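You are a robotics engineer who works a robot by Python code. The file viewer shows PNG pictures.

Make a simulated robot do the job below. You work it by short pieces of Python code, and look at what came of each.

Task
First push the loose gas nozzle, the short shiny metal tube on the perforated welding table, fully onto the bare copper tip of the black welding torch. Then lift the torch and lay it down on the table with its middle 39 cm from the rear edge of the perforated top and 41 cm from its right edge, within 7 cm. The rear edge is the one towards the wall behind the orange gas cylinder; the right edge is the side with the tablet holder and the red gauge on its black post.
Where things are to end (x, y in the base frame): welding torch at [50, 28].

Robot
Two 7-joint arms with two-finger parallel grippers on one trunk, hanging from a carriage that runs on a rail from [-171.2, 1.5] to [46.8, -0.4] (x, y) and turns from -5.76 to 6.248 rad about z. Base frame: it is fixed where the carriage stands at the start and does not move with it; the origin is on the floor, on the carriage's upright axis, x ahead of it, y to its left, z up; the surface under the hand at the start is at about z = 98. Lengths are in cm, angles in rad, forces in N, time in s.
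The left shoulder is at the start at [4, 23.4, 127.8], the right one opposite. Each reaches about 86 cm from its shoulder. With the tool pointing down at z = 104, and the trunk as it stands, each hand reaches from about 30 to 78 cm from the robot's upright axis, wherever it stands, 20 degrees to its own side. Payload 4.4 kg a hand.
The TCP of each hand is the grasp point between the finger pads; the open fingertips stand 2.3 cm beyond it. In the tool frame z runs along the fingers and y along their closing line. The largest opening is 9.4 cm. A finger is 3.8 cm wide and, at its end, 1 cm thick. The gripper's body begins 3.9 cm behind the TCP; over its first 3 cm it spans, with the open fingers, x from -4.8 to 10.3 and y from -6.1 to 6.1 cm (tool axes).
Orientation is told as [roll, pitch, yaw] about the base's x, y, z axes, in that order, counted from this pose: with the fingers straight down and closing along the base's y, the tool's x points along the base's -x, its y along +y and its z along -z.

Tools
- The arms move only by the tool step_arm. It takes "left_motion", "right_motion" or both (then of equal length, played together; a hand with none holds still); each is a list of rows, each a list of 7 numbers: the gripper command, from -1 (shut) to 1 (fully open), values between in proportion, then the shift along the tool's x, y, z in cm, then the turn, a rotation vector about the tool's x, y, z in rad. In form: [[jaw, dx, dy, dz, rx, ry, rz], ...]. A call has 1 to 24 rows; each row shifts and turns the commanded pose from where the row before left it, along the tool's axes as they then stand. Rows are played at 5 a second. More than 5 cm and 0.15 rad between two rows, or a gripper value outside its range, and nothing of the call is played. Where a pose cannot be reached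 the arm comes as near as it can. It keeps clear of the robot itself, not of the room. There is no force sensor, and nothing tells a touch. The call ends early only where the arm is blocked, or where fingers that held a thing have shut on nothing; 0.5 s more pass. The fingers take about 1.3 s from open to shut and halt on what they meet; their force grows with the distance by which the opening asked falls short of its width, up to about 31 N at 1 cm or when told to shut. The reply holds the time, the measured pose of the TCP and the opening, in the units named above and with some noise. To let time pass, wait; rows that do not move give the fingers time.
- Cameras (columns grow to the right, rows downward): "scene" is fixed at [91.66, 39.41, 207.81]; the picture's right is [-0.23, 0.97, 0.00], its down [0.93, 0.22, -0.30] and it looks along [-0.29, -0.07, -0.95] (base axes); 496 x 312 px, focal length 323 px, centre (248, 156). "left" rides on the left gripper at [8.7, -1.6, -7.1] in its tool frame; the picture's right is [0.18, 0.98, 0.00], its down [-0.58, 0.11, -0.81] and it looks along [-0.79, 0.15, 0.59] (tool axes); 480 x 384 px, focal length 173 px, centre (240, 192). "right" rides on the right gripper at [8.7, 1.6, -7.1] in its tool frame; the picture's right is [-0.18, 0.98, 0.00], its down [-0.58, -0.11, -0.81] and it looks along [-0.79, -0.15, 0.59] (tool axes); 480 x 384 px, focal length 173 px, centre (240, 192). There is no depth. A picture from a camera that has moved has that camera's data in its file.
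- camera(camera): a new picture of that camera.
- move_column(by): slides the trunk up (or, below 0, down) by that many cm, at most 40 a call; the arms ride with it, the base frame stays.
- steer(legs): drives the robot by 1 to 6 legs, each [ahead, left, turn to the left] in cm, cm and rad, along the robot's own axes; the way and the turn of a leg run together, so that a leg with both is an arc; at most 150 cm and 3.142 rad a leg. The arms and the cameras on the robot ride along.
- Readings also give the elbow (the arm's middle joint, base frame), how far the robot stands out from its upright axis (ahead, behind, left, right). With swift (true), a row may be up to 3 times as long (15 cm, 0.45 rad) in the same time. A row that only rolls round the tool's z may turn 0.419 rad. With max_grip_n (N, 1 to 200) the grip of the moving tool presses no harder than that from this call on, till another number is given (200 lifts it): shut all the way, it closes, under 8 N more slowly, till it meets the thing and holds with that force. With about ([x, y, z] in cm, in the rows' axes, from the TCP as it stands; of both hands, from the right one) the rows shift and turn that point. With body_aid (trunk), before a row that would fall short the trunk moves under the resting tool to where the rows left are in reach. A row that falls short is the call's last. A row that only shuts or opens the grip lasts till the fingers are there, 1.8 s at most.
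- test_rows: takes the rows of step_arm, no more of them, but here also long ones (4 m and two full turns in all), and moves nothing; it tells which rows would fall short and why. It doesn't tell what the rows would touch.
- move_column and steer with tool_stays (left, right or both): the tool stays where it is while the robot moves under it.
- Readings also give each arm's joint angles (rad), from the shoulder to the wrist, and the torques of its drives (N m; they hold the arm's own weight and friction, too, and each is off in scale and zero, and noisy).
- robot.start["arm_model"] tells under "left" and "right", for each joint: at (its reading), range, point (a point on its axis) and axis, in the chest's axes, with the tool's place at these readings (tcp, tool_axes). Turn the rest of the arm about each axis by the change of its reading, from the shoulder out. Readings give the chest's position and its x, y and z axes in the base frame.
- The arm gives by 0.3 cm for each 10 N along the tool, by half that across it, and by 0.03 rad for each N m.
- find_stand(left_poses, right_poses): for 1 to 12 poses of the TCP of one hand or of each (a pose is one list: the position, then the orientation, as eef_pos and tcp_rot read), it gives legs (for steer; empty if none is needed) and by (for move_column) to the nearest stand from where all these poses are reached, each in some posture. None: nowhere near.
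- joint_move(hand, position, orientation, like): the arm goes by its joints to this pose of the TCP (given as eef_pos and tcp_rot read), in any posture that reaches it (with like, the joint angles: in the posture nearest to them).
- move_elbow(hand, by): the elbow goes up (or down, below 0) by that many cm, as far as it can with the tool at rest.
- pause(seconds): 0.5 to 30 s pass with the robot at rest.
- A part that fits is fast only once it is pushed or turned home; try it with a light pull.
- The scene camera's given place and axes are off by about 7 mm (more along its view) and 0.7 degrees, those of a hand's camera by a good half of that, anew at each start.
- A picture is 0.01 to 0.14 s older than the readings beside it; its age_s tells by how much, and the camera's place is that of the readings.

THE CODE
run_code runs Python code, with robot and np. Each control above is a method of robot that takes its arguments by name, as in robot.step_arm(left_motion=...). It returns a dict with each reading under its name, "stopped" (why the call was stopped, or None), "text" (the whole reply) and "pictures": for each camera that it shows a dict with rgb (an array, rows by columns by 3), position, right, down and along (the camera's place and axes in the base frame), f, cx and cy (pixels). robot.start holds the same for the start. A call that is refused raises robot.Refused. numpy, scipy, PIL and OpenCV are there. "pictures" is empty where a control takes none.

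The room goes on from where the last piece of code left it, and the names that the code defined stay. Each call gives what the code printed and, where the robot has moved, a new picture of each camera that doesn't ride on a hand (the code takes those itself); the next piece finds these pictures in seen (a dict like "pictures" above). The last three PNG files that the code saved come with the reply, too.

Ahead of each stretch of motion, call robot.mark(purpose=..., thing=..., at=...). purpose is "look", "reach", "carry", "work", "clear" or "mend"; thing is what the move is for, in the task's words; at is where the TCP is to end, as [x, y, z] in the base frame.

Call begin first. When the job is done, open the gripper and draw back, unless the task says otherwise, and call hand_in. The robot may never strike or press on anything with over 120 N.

Request:
begin()

```text
The code runs in /workdir/runs/start0.
time_s: 0.0
left_eef_pos: [34.55, 49.63, 129.76]
left_tcp_rot: [0.0, 0.001, 0.0]
left_gripper_width: 9.38
left_joint angles: [0.033, 1.669, 0.435, 1.967, 1.861, -1.957, 0.473]
left_joint torques: [6.51, 14.98, 9.14, -1.33, 0.0, -0.02, 0.36]
left_elbow: [6.71, 60.51, 132.85]
right_eef_pos: [56.46, 6.04, 141.9]
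right_tcp_rot: [-0.001, 0.001, 0.0]
right_gripper_width: 9.41
right_joint angles: [1.997, -0.113, -1.316, 0.759, -1.407, 2.009, -2.176]
right_joint torques: [23.99, 4.13, 6.35, -0.9, -0.34, 0.06, 0.09]
right_elbow: [37.37, -16.18, 143.82]
trunk travel left (down, up): [-41.5, 35.5]
robot x, y, heading: [0.2, 0.15, -0.002]
stands out: [61.9, 9.4, 67.6, 29.8]
chest position: [0.09, -0.03, 127.73]
chest axes: [[1.0, 0.0, 0.0], [0.0, 1.0, 0.0], [0.0, 0.0, 1.0]]
at 0 s; pictures: scene
```

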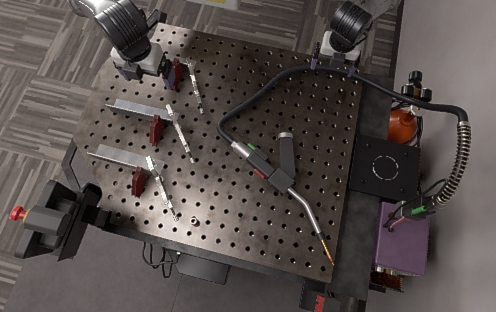

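```python
import numpy as np, cv2
from PIL import Image
print(robot.start.keys())
print(robot.start['arm_model'])
def save(p,name,scale=2,crop=None):
    im=p['rgb'] if isinstance(p,dict) else p
    if crop: im=im[crop[1]:crop[3],crop[0]:crop[2]]
    im=cv2.resize(np.ascontiguousarray(im),None,fx=scale,fy=scale,interpolation=cv2.INTER_CUBIC)
    Image.fromarray(im).save(name)
P={}
for c in ['scene','left','right']:
    r=robot.camera(camera=c)
    P[c]=r['pictures'][c]
    print(c,{k:v for k,v in P[c].items() if k!='rgb'})
save(P['scene'],'s.png',3);save(P['left'],'l.png',2);save(P['right'],'r.png',2)
print(r['text'])
```

```text
dict_keys(['stopped', 'text', 'time_s', 'left_eef_pos', 'left_tcp_rot', 'left_gripper_width', 'left_joint angles', 'left_joint torques', 'left_elbow', 'right_eef_pos', 'right_tcp_rot', 'right_gripper_width', 'right_joint angles', 'right_joint torques', 'right_elbow', 'trunk travel left (down, up)', 'robot x, y, heading', 'stands out', 'chest position', 'chest axes', 'pictures', 'arm_model'])
{'left': {'at': [0.03403, 1.66923, 0.43406, 1.96734, 1.85982, -1.95634, 0.47298], 'range': [[-1.15192, 2.96706], [-0.40143, 2.56563], [-2.56563, 2.56563], [0.03491, 2.51327], [-2.86234, 2.86234], [-2.00713, 2.00713], [-3.00197, 3.00197]], 'point': [[4.0, 16.14, 0.0], [4.0, 23.43, 0.0], [3.96, 34.62, 1.11], [6.67, 60.57, 5.08], [16.32, 58.99, 9.83], [34.58, 49.64, 18.16], [34.58, 49.64, 12.66]], 'axis': [[0.0, -1.0, 0.0], [0.9994, 0.0, 0.0339], [0.0033, -0.9952, -0.0982], [0.4509, 0.0892, -0.8881], [-0.8246, 0.4224, -0.3763], [-0.456, -0.89, 0.0001], [-0.0001, 0.0002, 1.0]], 'slides': [False, False, False, False, False, False, False], 'tcp': [34.58, 49.64, 1.96], 'tool_axes': [[-1.0, 0.0006, -0.0001], [0.0006, 1.0, -0.0002], [0.0001, -0.0002, -1.0]]}, 'right':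 {'at': [1.99596, -0.11397, -1.31511, 0.75974, -1.40639, 2.0087, -2.17643], 'range': [[-1.15192, 2.96706], [-0.40143, 2.56563], [-2.56563, 2.56563], [0.03491, 2.51327], [-2.86234, 2.86234], [-2.00713, 2.00713], [-3.00197, 3.00197]], 'point': [[4.0, -16.14, 0.0], [4.0, -23.44, 0.0], [14.17, -22.16, 4.61], [37.26, -16.17, 15.93], [45.04, -10.35, 20.81], [56.45, 6.12, 30.21], [56.45, 6.12, 24.71]], 'axis': [[0.0, -1.0, 0.0], [0.4125, 0.0, -0.911], [0.9051, 0.1136, 0.4098], [-0.3729, -0.2512, 0.8932], [0.5154, 0.7444, 0.4245], [-0.8222, 0.5692, 0.0001], [0.0001, 0.0005, -1.0]], 'slides': [False, False, False, False, False, False, False], 'tcp': [56.45, 6.13, 14.01], 'tool_axes': [[-1.0, 0.0, -0.0001], [0.0, 1.0, 0.0005], [0.0001, 0.0005, -1.0]]}}
scene {'position': array([ 91.66,  39.41, 207.81]), 'right': array([-0.2349,  0.972 ,  0.    ]), 'down': array([ 0.9279,  0.2243, -0.2978]), 'along': array([-0.2895, -0.07  , -0.9546]), 'f': 323.0, 'cx': 248.0, 'cy': 156.0, 'age_s': 0.033}
left {'position': array([ 25.92,  48.02, 136.92]), 'right': array([-1.840e-01,  9.829e-01, -5.000e-04]), 'down': array([0.583 , 0.1096, 0.805 ]), 'along': array([ 0.7914,  0.1478, -0.5931]), 'f': 172.6, 'cx': 240.0, 'cy': 192.0, 'age_s': 0.036}
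right {'position': array([ 47.63,   7.65, 148.84]), 'right': array([1.835e-01, 9.830e-01, 5.000e-04]), 'down': array([ 0.5817, -0.1089,  0.8061]), 'along': array([ 0.7925, -0.1476, -0.5918]), 'f': 172.6, 'cx': 240.0, 'cy': 192.0, 'age_s': 0.021}
taken
at 0 s; pictures: s.png, l.png, r.png
```

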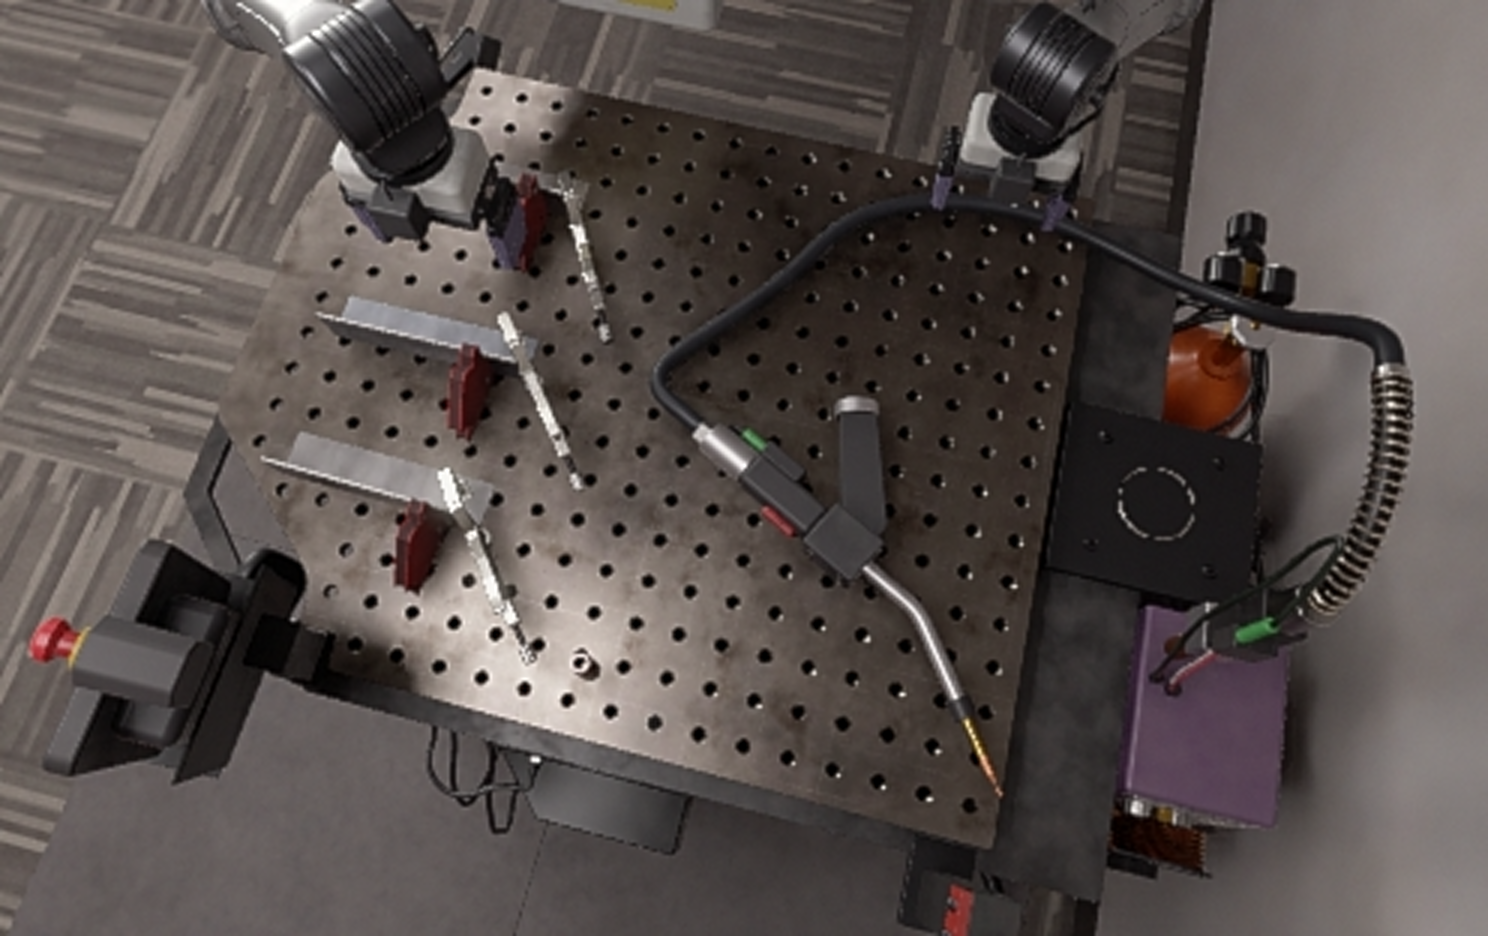

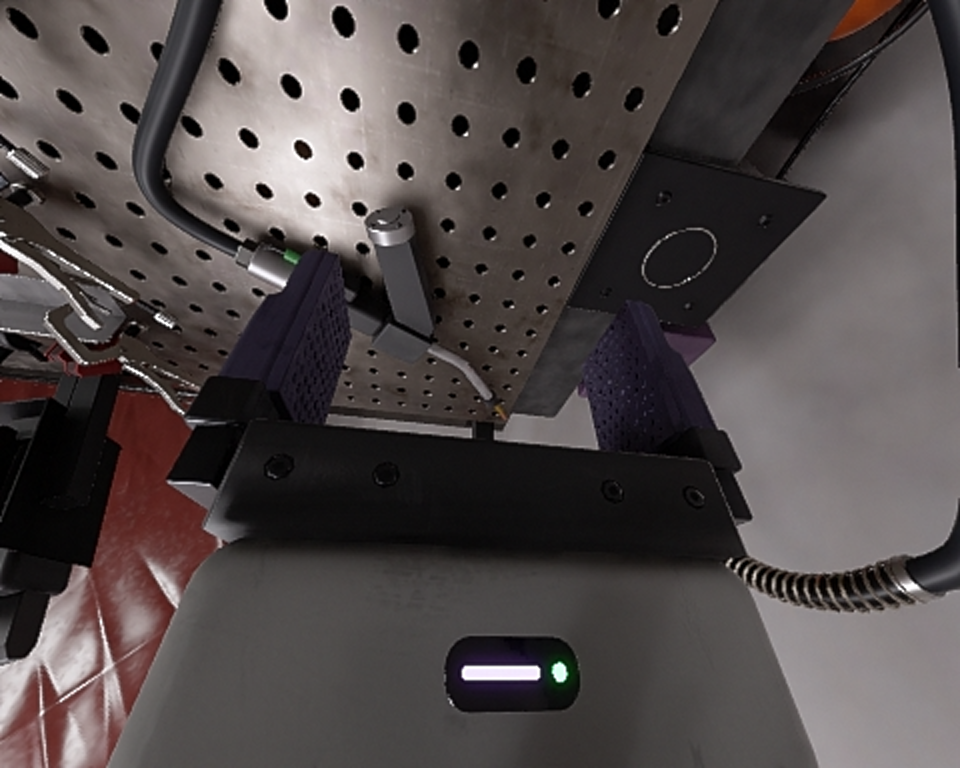

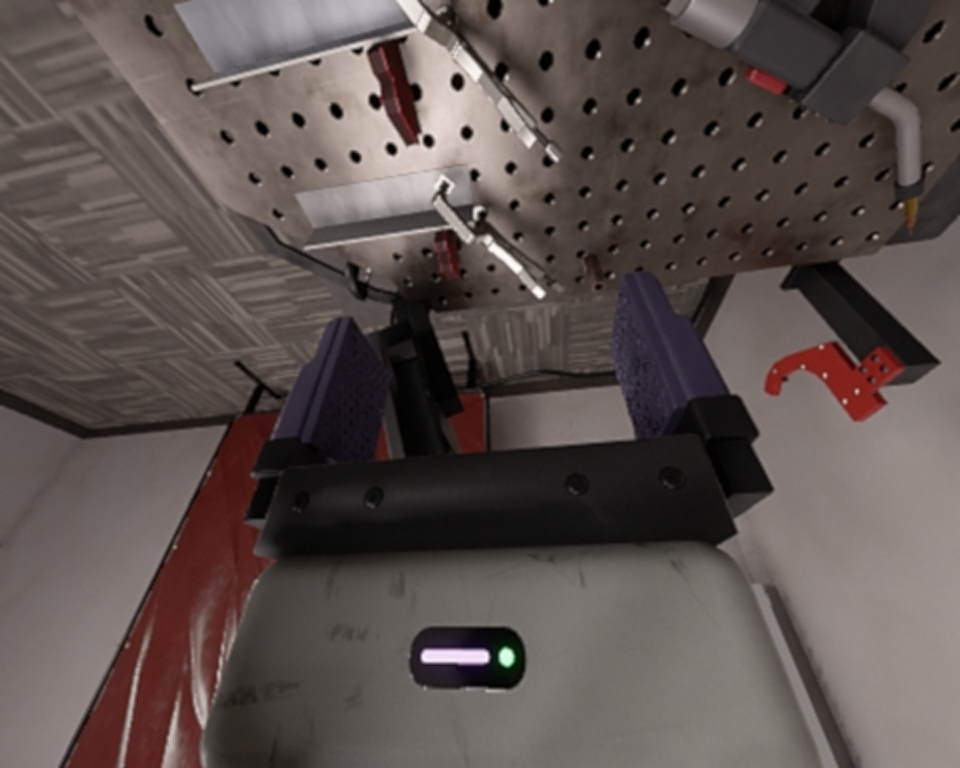

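```python
def ray(p,u,v):
    d=p['along']+p['right']*(u-p['cx'])/p['f']+p['down']*(v-p['cy'])/p['f']
    return np.array(p['position'],float),d/np.linalg.norm(d)
def onz(p,u,v,z):
    o,d=ray(p,u,v);return o+d*(z-o[2])/d[2]
def proj(p,X):
    q=np.array(X,float)-p['position'];z=q@p['along']
    return np.array([p['cx']+p['f']*(q@p['right'])/z,p['cy']+p['f']*(q@p['down'])/z])
def tri(obs):
    A=np.zeros((3,3));b=np.zeros(3)
    for p,u,v in obs:
        o,d=ray(p,u,v);M=np.eye(3)-np.outer(d,d);A+=M;b+=M@o
    X=np.linalg.solve(A,b)
    return X.round(2),[np.round(proj(p,X)-[u,v],1) for p,u,v in obs]
np.set_printoptions(precision=3,suppress=True)
S=P['scene']
for n,(u,v) in dict(noz=(582,662),tip=(1000,795),tipbase=(965,718),bend=(915,605),neck0=(865,568),block=(843,540),rear=(700,432),handle=(857,403),c1=(992,848),c2=(1092,200),c3=(478,68),c4=(330,670)).items():
    print(n,onz(S,u/3,v/3,98),onz(S,u/3,v/3,101))
save(S,'s1.png',10,(170,195,230,245))
save(S,'s2.png',7,(220,120,350,285))
save(P['right'],'r1.png',5,(270,0,480,170))
```

```text
noz [84.681 19.099 98.   ] [ 84.872  19.654 101.   ]
tip [87.661 66.728 98.   ] [ 87.77   65.982 101.   ]
tipbase [80.622 61.72  98.   ] [ 80.924  61.11  101.   ]
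bend [69.651 54.09  98.   ] [ 70.253  53.689 101.   ]
neck0 [66.8   47.715 98.   ] [ 67.479  47.488 101.   ]
block [64.166 44.579 98.   ] [ 64.917  44.437 101.   ]
rear [55.197 25.157 98.   ] [ 56.193  25.546 101.   ]
handle [47.115 42.735 98.   ] [ 48.332  42.645 101.   ]
c1 [93.122 66.748 98.   ] [ 93.082  66.001 101.   ]
c2 [12.284 66.734 98.   ] [ 14.453  65.988 101.   ]
c3 [ 11.375 -17.288  98.   ] [ 13.569 -15.739 101.   ]
c4 [92.124 -7.954 98.   ] [ 92.111  -6.66  101.   ]
at 0 s; pictures: s1.png, s2.png, r1.png
```

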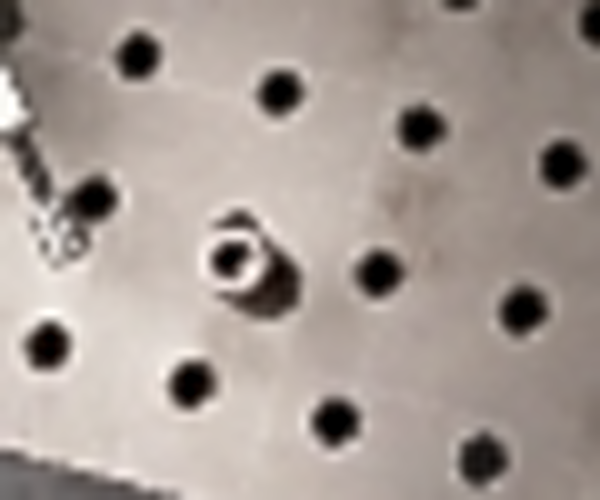

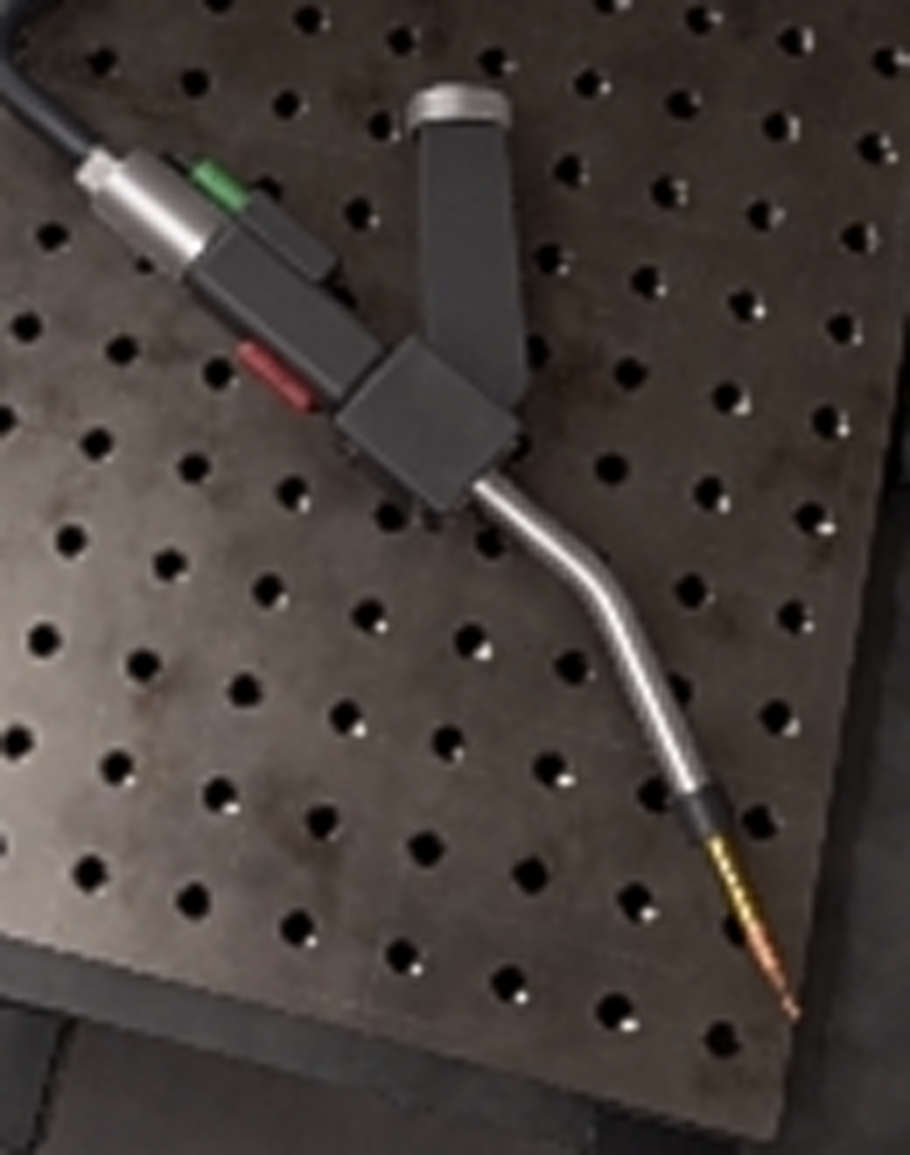

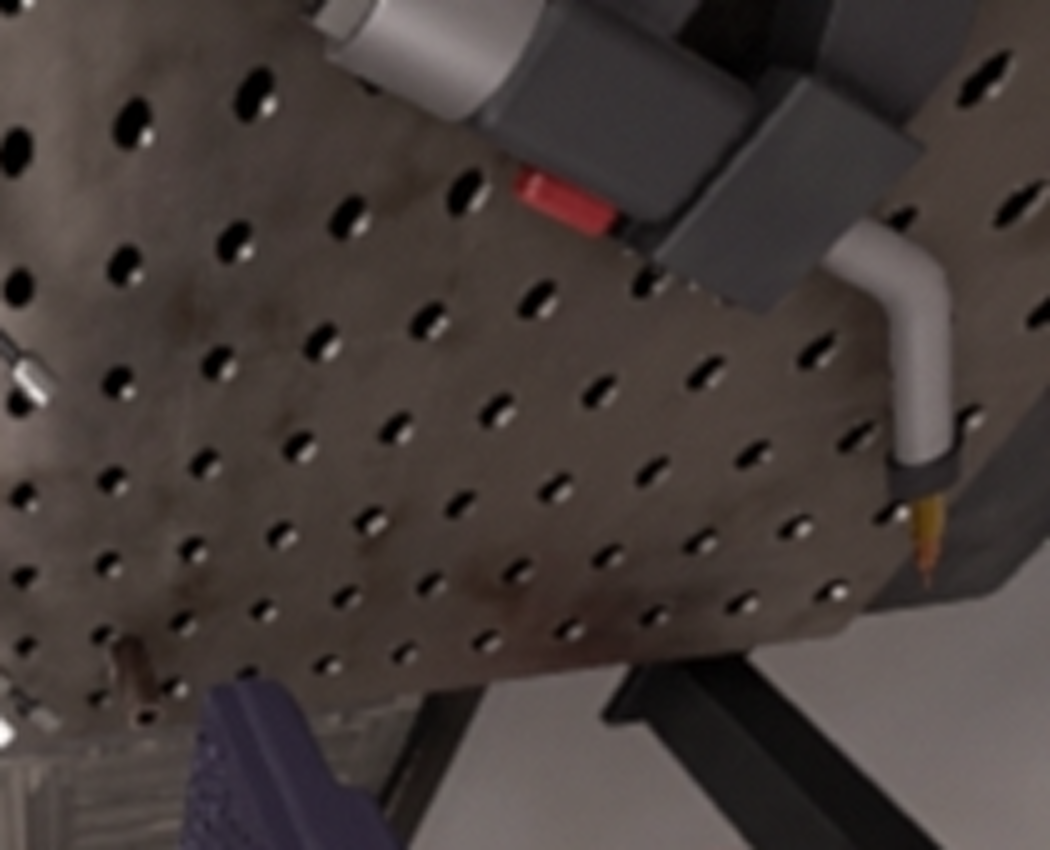

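```python
def avg(c,n=8):
    ps=[robot.camera(camera=c)['pictures'][c] for i in range(n)]
    p=dict(ps[0])
    p['rgbf']=np.mean([q['rgb'].astype(np.float32) for q in ps],0)
    p['rgb']=np.clip(p['rgbf']+.5,0,255).astype(np.uint8)
    for k in ['position','right','down','along']:
        p[k]=np.mean([q[k] for q in ps],0)
    return p
A0={c:avg(c,10) for c in ['scene','left','right']}
print(robot.camera(camera='left').keys())
def ortho(p,z,x0,x1,y0,y1,s=10):
    xs=np.arange(x0,x1,1/s);ys=np.arange(y0,y1,1/s)
    X,Y=np.meshgrid(xs,ys,indexing='ij')
    Q=np.stack([X,Y,np.full_like(X,z)],-1)-p['position']
    zz=Q@p['along'];zz[zz<0.1]=0.1
    u=p['cx']+p['f']*(Q@p['right'])/zz-.5;v=p['cy']+p['f']*(Q@p['down'])/zz-.5
    return cv2.remap(p['rgb'],u.astype(np.float32),v.astype(np.float32),cv2.INTER_CUBIC)
def grid(im,x0,x1,y0,y1,s=10,st=10):
    im=im.copy()
    for x in range(int(np.ceil(x0/st)*st),int(x1),st):
        cv2.line(im,(0,int((x-x0)*s)),(im.shape[1],int((x-x0)*s)),(0,255,255),1);cv2.putText(im,str(x),(2,int((x-x0)*s)-2),0,.45,(255,255,0),1)
    for y in range(int(np.ceil(y0/st)*st),int(y1),st):
        cv2.line(im,(int((y-y0)*s),0),(int((y-y0)*s),im.shape[0]),(0,255,255),1);cv2.putText(im,str(y),(int((y-y0)*s)+2,12),0,.45,(255,255,0),1)
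    return im
for c in A0:
    Image.fromarray(grid(ortho(A0[c],98,0,110,-40,90,8),0,110,-40,90,8)).save(c+'_o.png')
```

```text
dict_keys(['stopped', 'text', 'taken', 'pictures'])
at 0 s; pictures: scene_o.png, left_o.png, right_o.png
```

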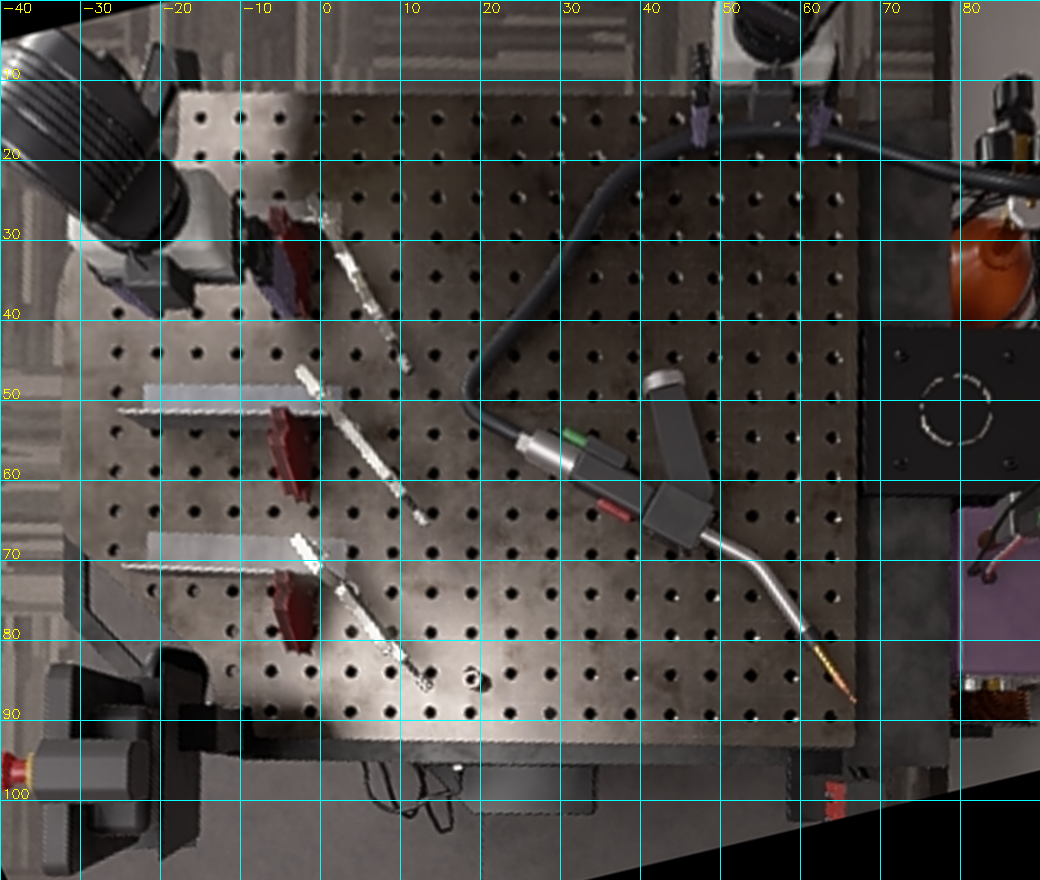

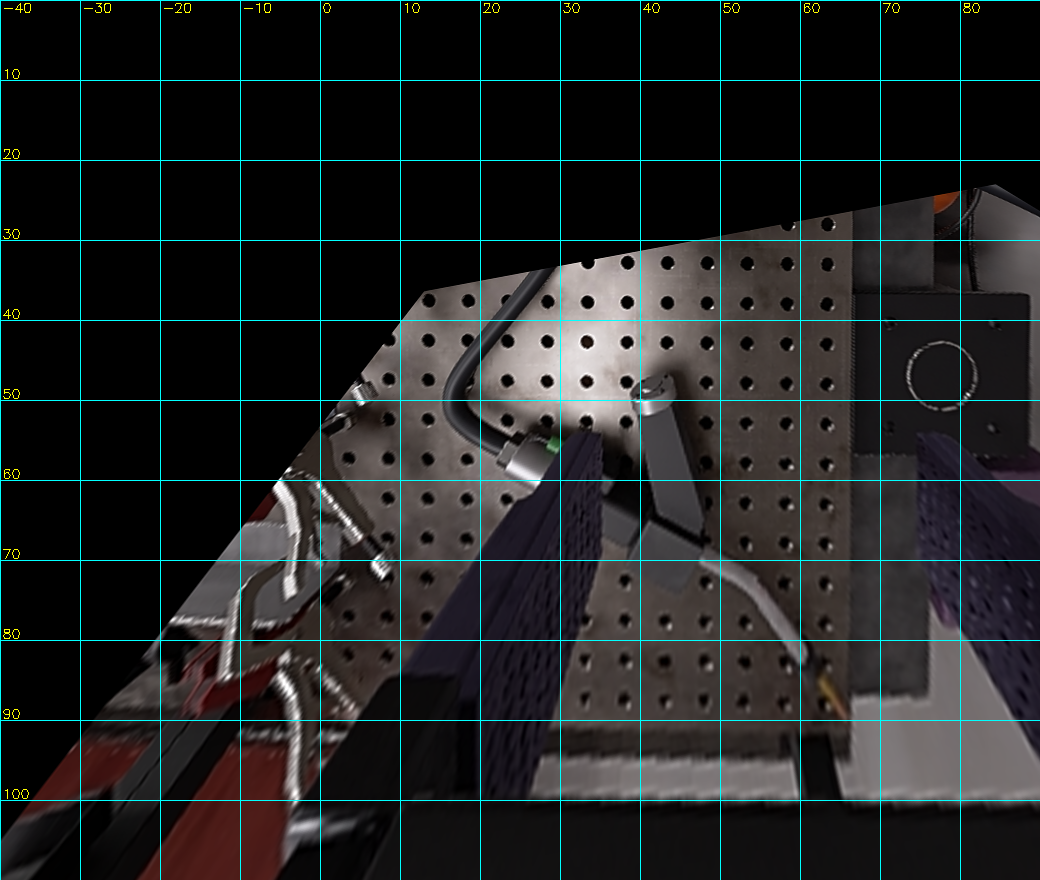

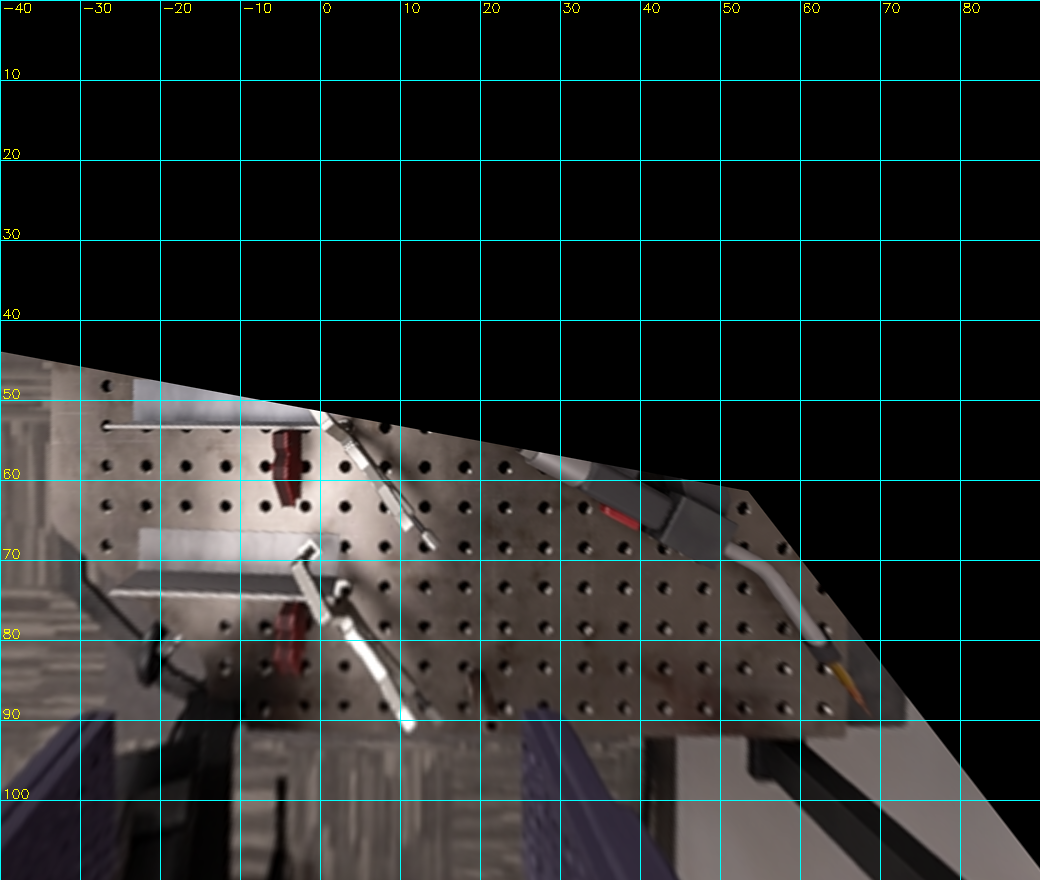

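```python
from scipy.optimize import least_squares
from scipy.spatial.transform import Rotation as Rot
from scipy.ndimage import map_coordinates, gaussian_filter
def camR(p):
    R=np.stack([p['right'],p['down'],p['along']],1);U,_,V=np.linalg.svd(R);return U@V
def withpose(p,R,t):
    q=dict(p);q['right'],q['down'],q['along']=R[:,0],R[:,1],R[:,2];q['position']=np.array(t,float);return q
def projN(p,X):
    q=np.asarray(X,float)-p['position'];z=q@p['along']
    return np.stack([p['cx']+p['f']*(q@p['right'])/z,p['cy']+p['f']*(q@p['down'])/z],-1)
def detect(p,win=1.8,thr=0.75,maxd=150):
    s=10;x0,x1,y0,y1=8,95,-32,70
    im=ortho(p,98,x0,x1,y0,y1,s).astype(np.float32).mean(2)
    bg=cv2.medianBlur(im.astype(np.uint8),41).astype(np.float32)+1
    n=np.clip(im/bg,0,1.0).astype(np.float32)
    yy,xx=np.mgrid[-14:15,-14:15];T=gaussian_filter((np.hypot(xx,yy)>8).astype(np.float32),1.5)
    M=cv2.matchTemplate(n,T,cv2.TM_CCOEFF_NORMED)
    out=[]
    for i in range(16):
        for j in range(19):
            X=np.array([13+5*i,-27+5*j,98.])
            if (X-p['position'])@p['along']<1 or np.linalg.norm(X-p['position'])>maxd: continue
            uv=proj(p,X)
            if not(5<uv[0]<p['rgb'].shape[1]-5 and 5<uv[1]<p['rgb'].shape[0]-5): continue
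            a=int(round((X[0]-x0)*s))-14;b=int(round((X[1]-y0)*s))-14;w=int(win*s)
            W=M[a-w:a+w+1,b-w:b+w+1]
            k=np.unravel_index(W.argmax(),W.shape)
            if W[k]<thr or min(k)==0 or max(k)==2*w: continue
            da=.5*(W[k[0]-1,k[1]]-W[k[0]+1,k[1]])/(W[k[0]-1,k[1]]-2*W[k]+W[k[0]+1,k[1]])
            db=.5*(W[k[0],k[1]-1]-W[k[0],k[1]+1])/(W[k[0],k[1]-1]-2*W[k]+W[k[0],k[1]+1])
            Y=X+[(k[0]-w+da)/s,(k[1]-w+db)/s,0]
            out.append((X,proj(p,Y),W[k]))
    return np.array([o[0] for o in out]),np.array([o[1] for o in out]),np.array([o[2] for o in out])
def fitcam(p,win=1.8,thr=.8,verbose=True,maxd=150):
    q=withpose(p,camR(p),p['position'])
    for it in range(2):
        X,uv,sc=detect(q,win if it==0 else .6,thr,maxd)
        R0=camR(q);t0=q['position']
        f=lambda x:(projN(withpose(q,Rot.from_rotvec(x[:3]).as_matrix()@R0,t0+x[3:]),X)-uv).ravel()
        r=least_squares(f,np.zeros(6),loss='soft_l1',f_scale=.3)
        q=withpose(q,Rot.from_rotvec(r.x[:3]).as_matrix()@R0,t0+r.x[3:])
    q['holes']=(X,uv)
    if verbose: print(len(X),'med res',np.median(np.abs(r.fun)).round(2),'dpos',q['position']-p['position'],'drot deg',np.degrees(Rot.from_matrix(camR(q)@camR(p).T).as_rotvec()))
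    return q
C0={c:fitcam(A0[c]) for c in A0}
save(C0['scene'],'s2.png',8,(220,120,350,280))
save(C0['right'],'r1.png',8,(330,0,480,130))
save(C0['left'],'l1.png',8,(110,95,270,220))
```

```text
221 med res 0.08 dpos [ 0.517 -0.663  0.113] drot deg [-0.     0.9    0.497]
93 med res 0.08 dpos [ 0.031 -0.274  0.111] drot deg [-0.212 -0.138  0.493]
79 med res 0.12 dpos [-0.313 -0.106  0.325] drot deg [0.033 0.051 0.251]
at 0 s; pictures: s2.png, r1.png, l1.png
```

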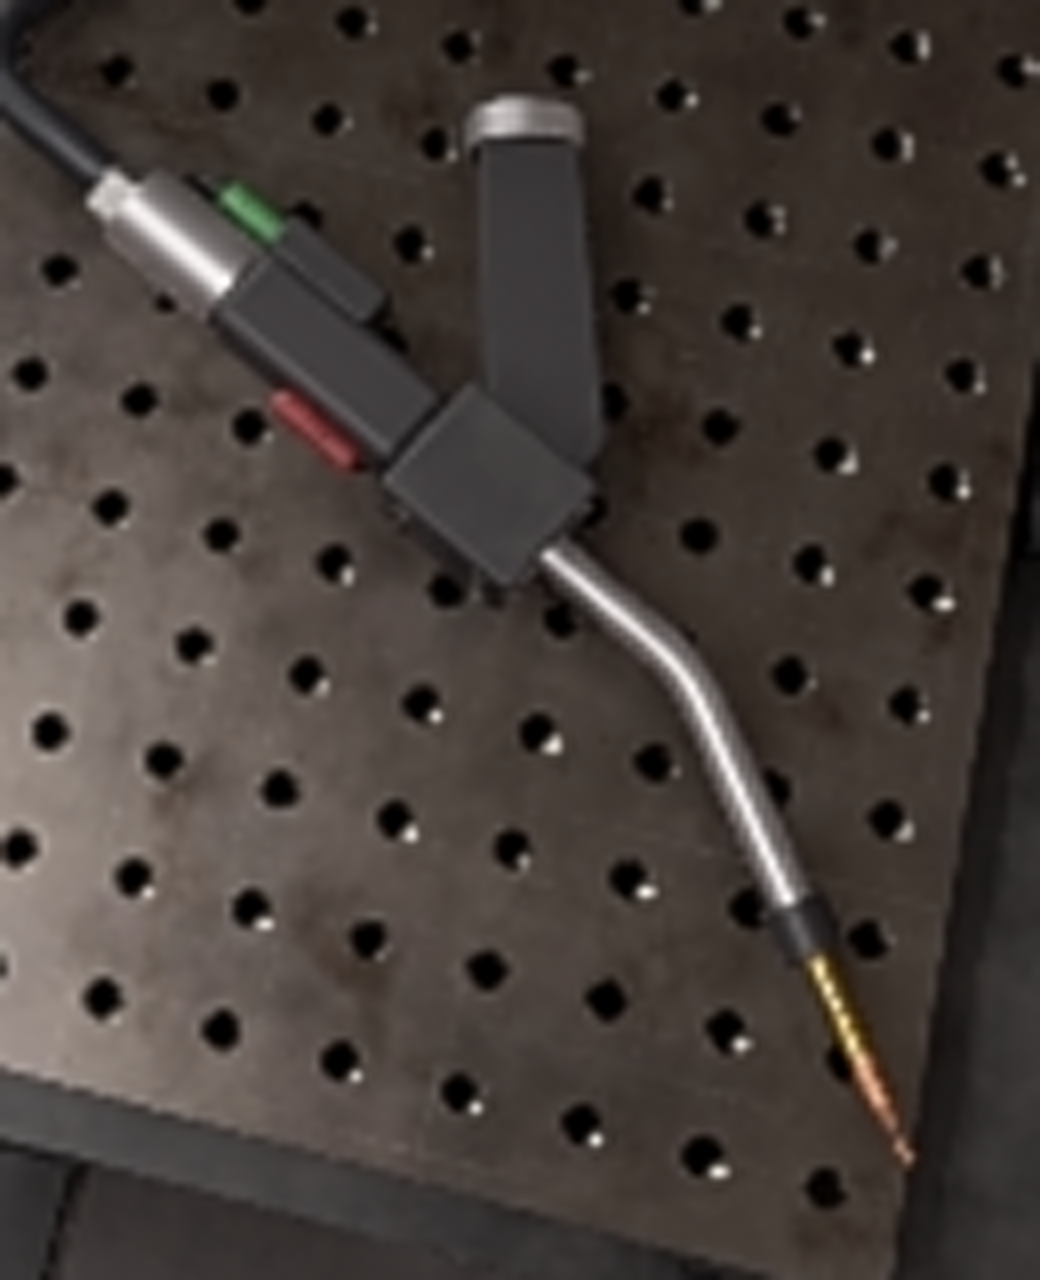

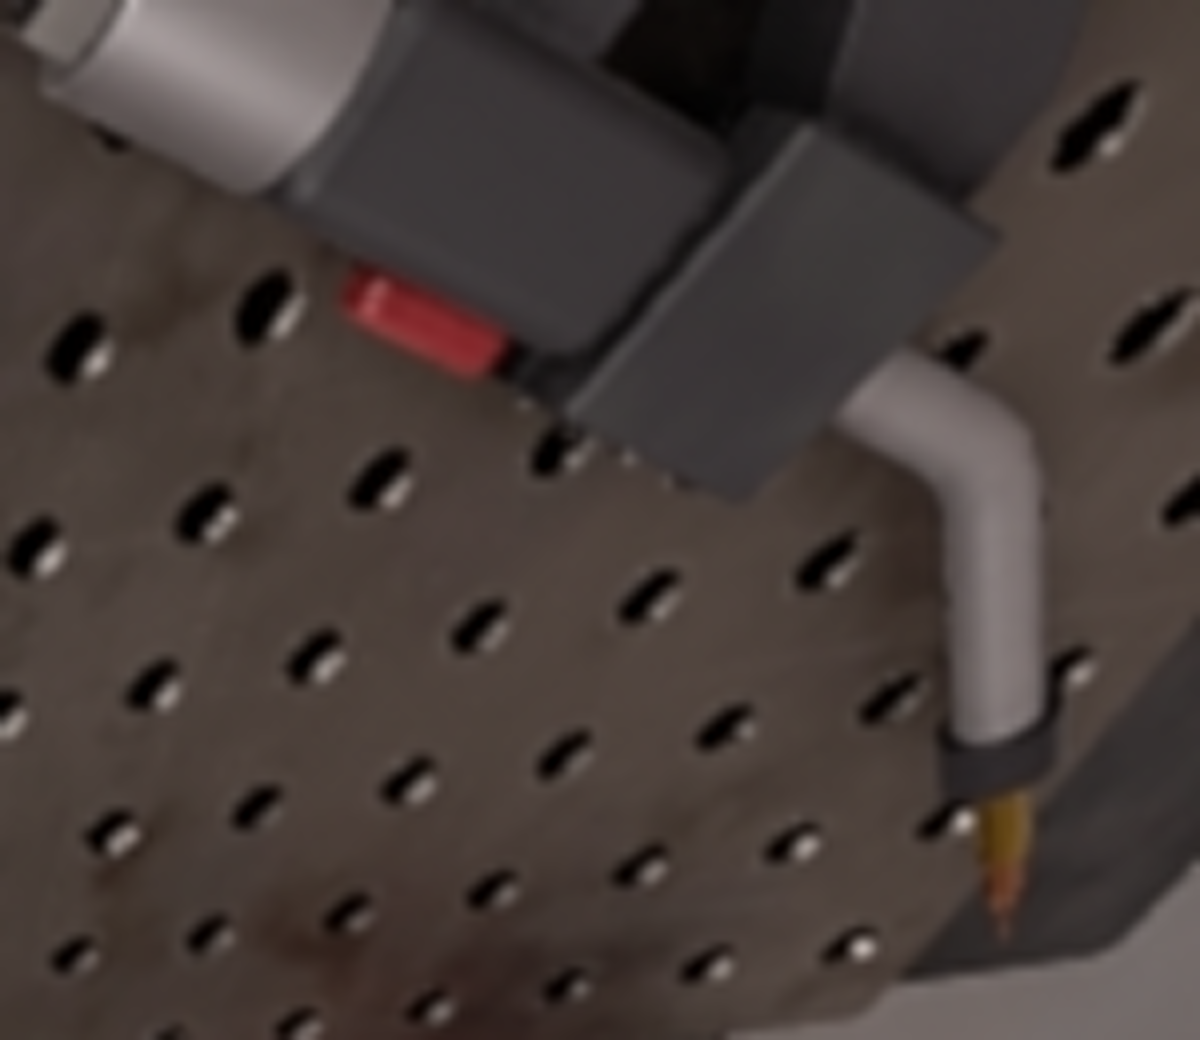

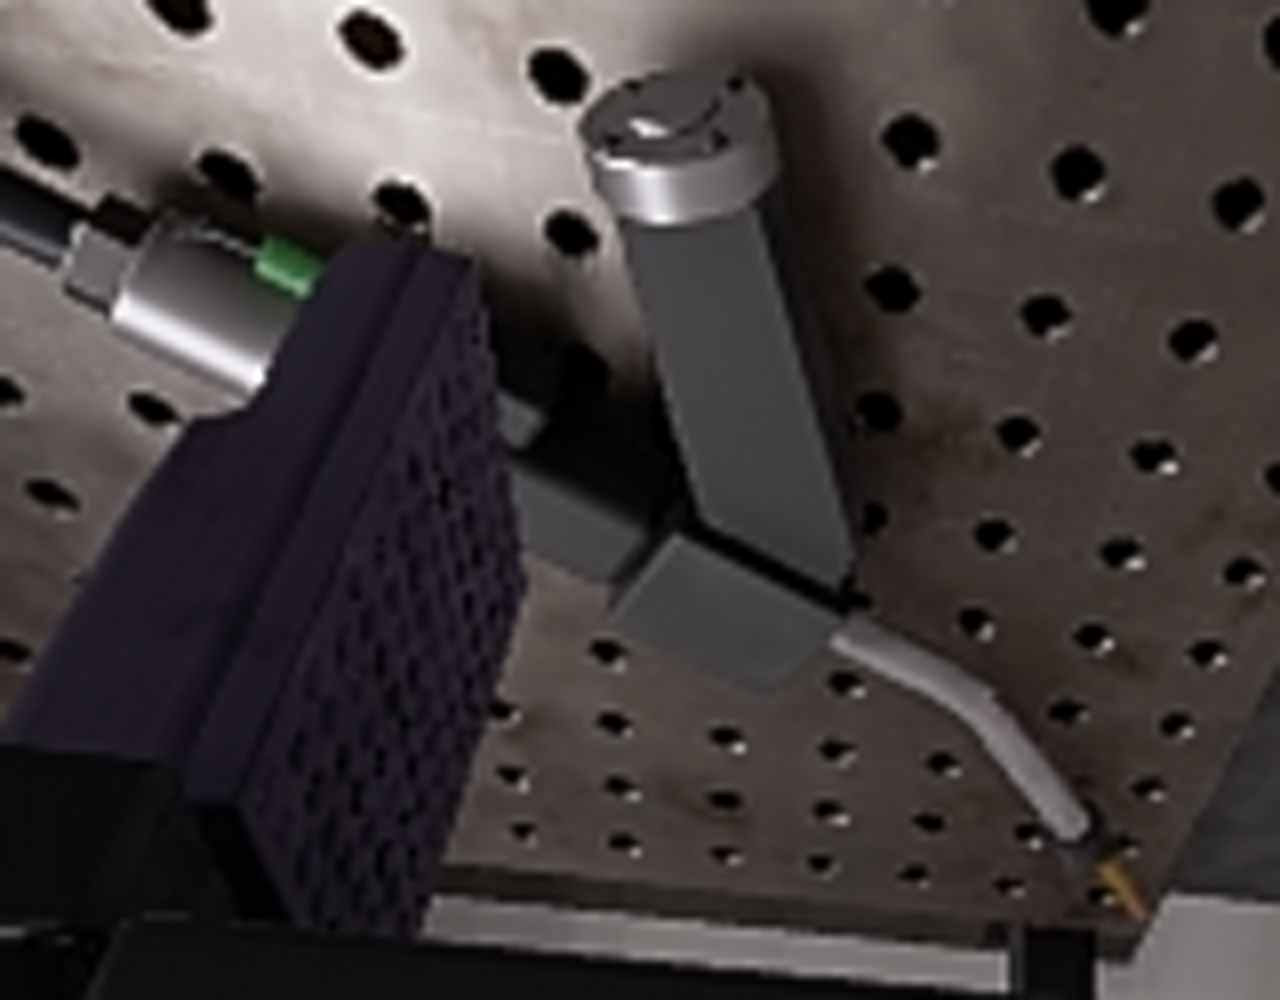

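```python
S,L,R_=C0['scene'],C0['left'],C0['right']
s_=lambda u,v:(S,220+u/8,120+v/8); r_=lambda u,v:(R_,330+u/8,v/8); l_=lambda u,v:(L,110+u/8,95+v/8)
print('blkA',tri([s_(472,382),r_(812,122),l_(678,532)]))
print('blkB',tri([s_(598,487),r_(1002,237),l_(848,617)]))
print('blkC',tri([s_(510,587),r_(742,500),l_(772,697)]))
print('blkD',tri([s_(384,480),r_(566,412),l_(607,617)]))
print('tip',tri([s_(910,1165),r_(1003,938)]))
print('cu/brass',tri([s_(862,1055),r_(1004,862),l_(1130,900)]))
print('brass0',tri([s_(815,957),r_(1002,785),l_(1103,862)]))
print('blk0',tri([s_(793,903),r_(998,728),l_(1078,828)]))
print('bend',tri([s_(680,660),r_(990,460),l_(975,705)]))
print('handle L',tri([s_(480,142),l_(622,222)]))
print('handle R',tri([s_(572,142),l_(752,212)]))
print('handle R2',tri([s_(602,438),l_(855,555)]))
print('handle L2',tri([s_(490,385),l_(695,515)]))
print('flange',tri([s_(525,105),l_(675,118)]))
print('nut',tri([s_(103,190),l_(78,240)]))
save(S,'s1.png',16,(165,200,215,240))
save(R_,'r1.png',16,(255,115,315,155))
Image.fromarray(grid(ortho(S,101,5,100,-20,80,10),5,100,-20,80,10)).save('o.png')
```

```text
blkA (array([ 60.15,  41.92, 103.12]), [array([0., 0.]), array([0. , 0.1]), array([-0.1, -0. ])])
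blkB (array([ 63.29,  47.93, 103.08]), [array([-0.1, -0.1]), array([-0.2,  0. ]), array([0.2, 0.1])])
blkC (array([ 68.35,  45.32, 103.04]), [array([0. , 0.1]), array([0.3, 0. ]), array([-0.1, -0.1])])
blkD (array([ 65.19,  39.3 , 102.98]), [array([0.1, 0.1]), array([-0.1, -0.4]), array([-0.1,  0.2])])
tip (array([ 86.51,  65.51, 100.92]), [array([ 0., -0.]), array([-0.1,  0. ])])
cu/brass (array([ 82.95,  63.06, 101.26]), [array([0.5, 0.3]), array([ 0.8, -0. ]), array([-0.6, -0.3])])
brass0 (array([ 79.72,  60.74, 101.35]), [array([1. , 0.5]), array([ 1. , -0.3]), array([-1.1, -0.3])])
blk0 (array([ 77.79,  59.37, 101.  ]), [array([0.3, 0.3]), array([ 0.5, -0.4]), array([-0.4, -0. ])])
bend (array([ 69.28,  53.1 , 101.34]), [array([0.6, 0.3]), array([ 0.8, -0.2]), array([-0.8, -0.3])])
handle L (array([ 49.25,  40.21, 102.47]), [array([0.7, 0.4]), array([-1.4, -0.4])])
handle R (array([ 48.24,  43.91, 102.54]), [array([0.2, 0.1]), array([-0.4, -0.1])])
handle R2 (array([ 60.94,  47.82, 102.24]), [array([0.1, 0. ]), array([-0.1, -0. ])])
handle L2 (array([ 59.88,  42.55, 102.51]), [array([-0.4, -0.2]), array([0.6, 0.1])])
flange (array([ 46.59,  41.65, 101.45]), [array([0.4, 0.2]), array([-0.7, -0.2])])
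nut (array([ 54.58,  24.18, 100.18]), [array([-0., -0.]), array([0.1, 0. ])])
at 0 s; pictures: s1.png, r1.png, o.png
```

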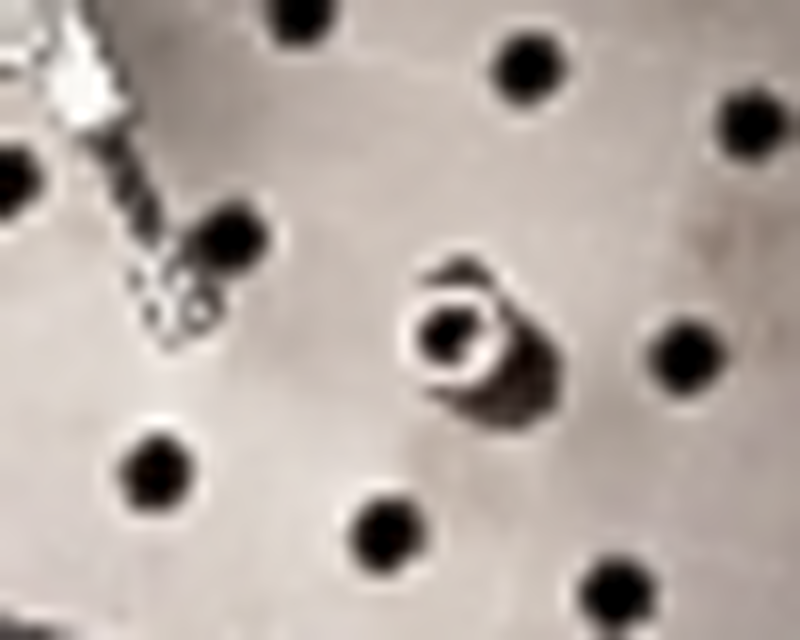

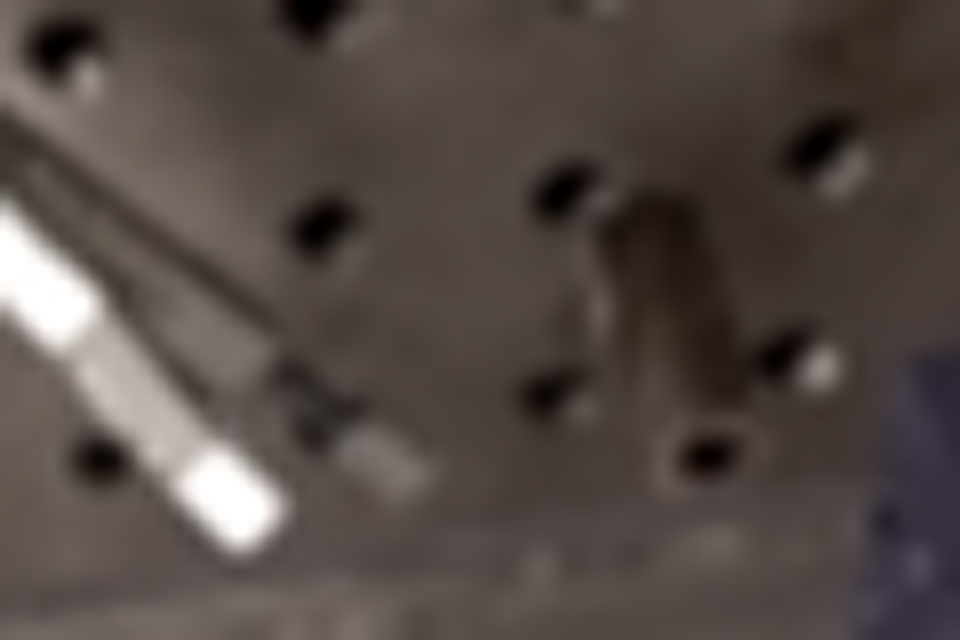

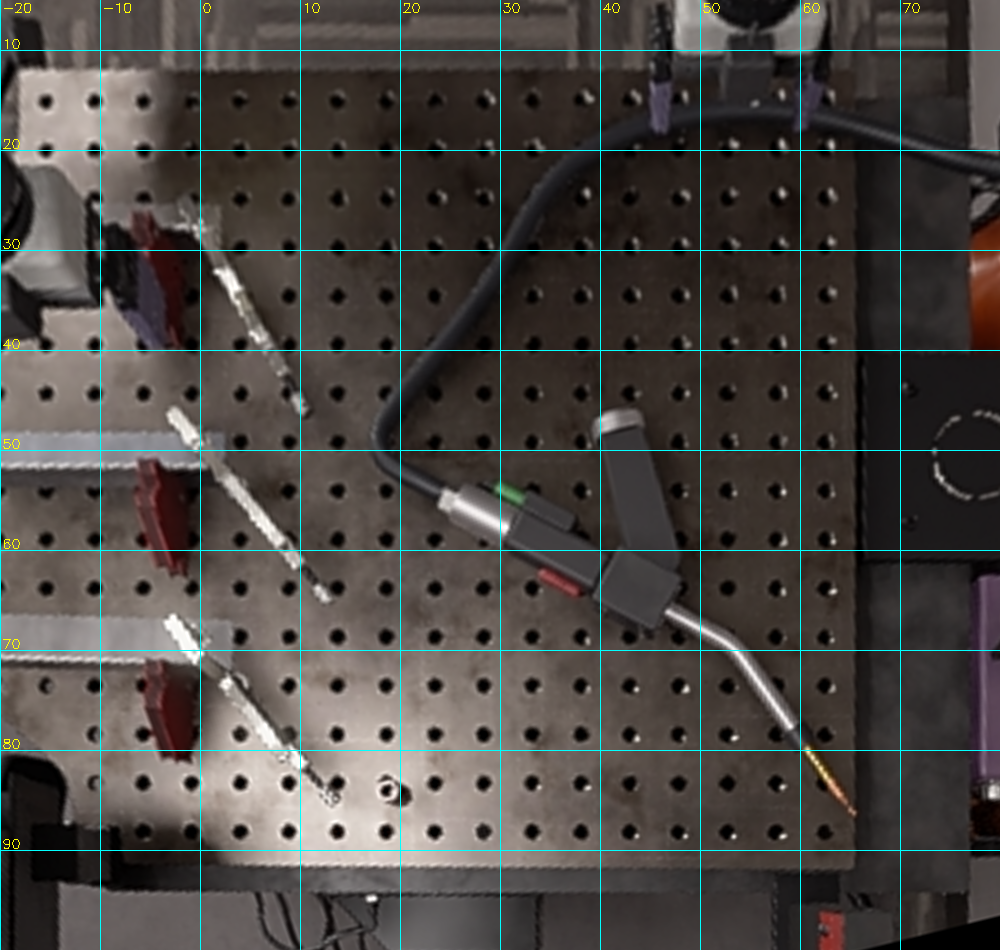

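```python
s2=lambda u,v:(S,165+u/16,200+v/16); r2=lambda u,v:(R_,255+u/16,115+v/16)
print('noz top',tri([s2(452,337),r2(707,457)]))
print('noz base',onz(*s2(505,372),98),onz(*r2(648,225),98))
print('clamp screw',tri([s2(185,315),r2(400,470)]))
print('clamp handle',tri([s2(90,115),r2(255,530)]))
print('clamp2 screw',tri([(S,577/3,485/3),(R_,556/2,157/2),(L,172/2,324/2)]))
print('clamp1 screw',tri([(S,606/3,337/3),(L,42/2,172/2)]))
print('clamp3 top',tri([(S,447/3,472/3),(R_,443/2,180/2)]))
print('red gauge',tri([(S,958/3,900/3),(R_,880/2,365/2)]))
print('spring end',tri([(S,1390/3,370/3),(L,912/2,577/2)]))
save(L,'l1.png',5,(0,0,160,260))
save(R_,'r1.png',6,(130,70,320,240))
save(S,'s1.png',6,(0,140,200,312))
```

```text
noz top (array([ 84.36,  19.51, 105.27]), [array([ 0.1, -0. ]), array([-0.1,  0.1])])
noz base [84.245 19.411 98.   ] [84.139 19.758 98.   ]
clamp screw (array([ 85.11,  13.89, 103.46]), [array([ 0.1, -0. ]), array([-0.1,  0.1])])
clamp handle (array([ 82.37,  11.23, 107.48]), [array([-2. ,  0.1]), array([ 1.8, -1.1])])
clamp2 screw (array([ 65.51,  13.32, 103.65]), [array([0.7, 0.6]), array([-0.1, -0. ]), array([-1.3, -0.2])])
clamp1 screw (array([ 47.05,  11.11, 103.34]), [array([0.5, 0.7]), array([-2.5, -0.9])])
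clamp3 top (array([ 66.79,  -1.58, 101.54]), [array([2.6, 0. ]), array([-2.7,  2.1])])
red gauge (array([ 96.8 ,  59.13, 116.58]), [array([-0.9,  0.5]), array([ 1.2, -0.3])])
spring end (array([ 47.12,  83.16, 133.63]), [array([-1. ,  0.8]), array([3.3, 1.4])])
at 0 s; pictures: l1.png, r1.png, s1.png
```

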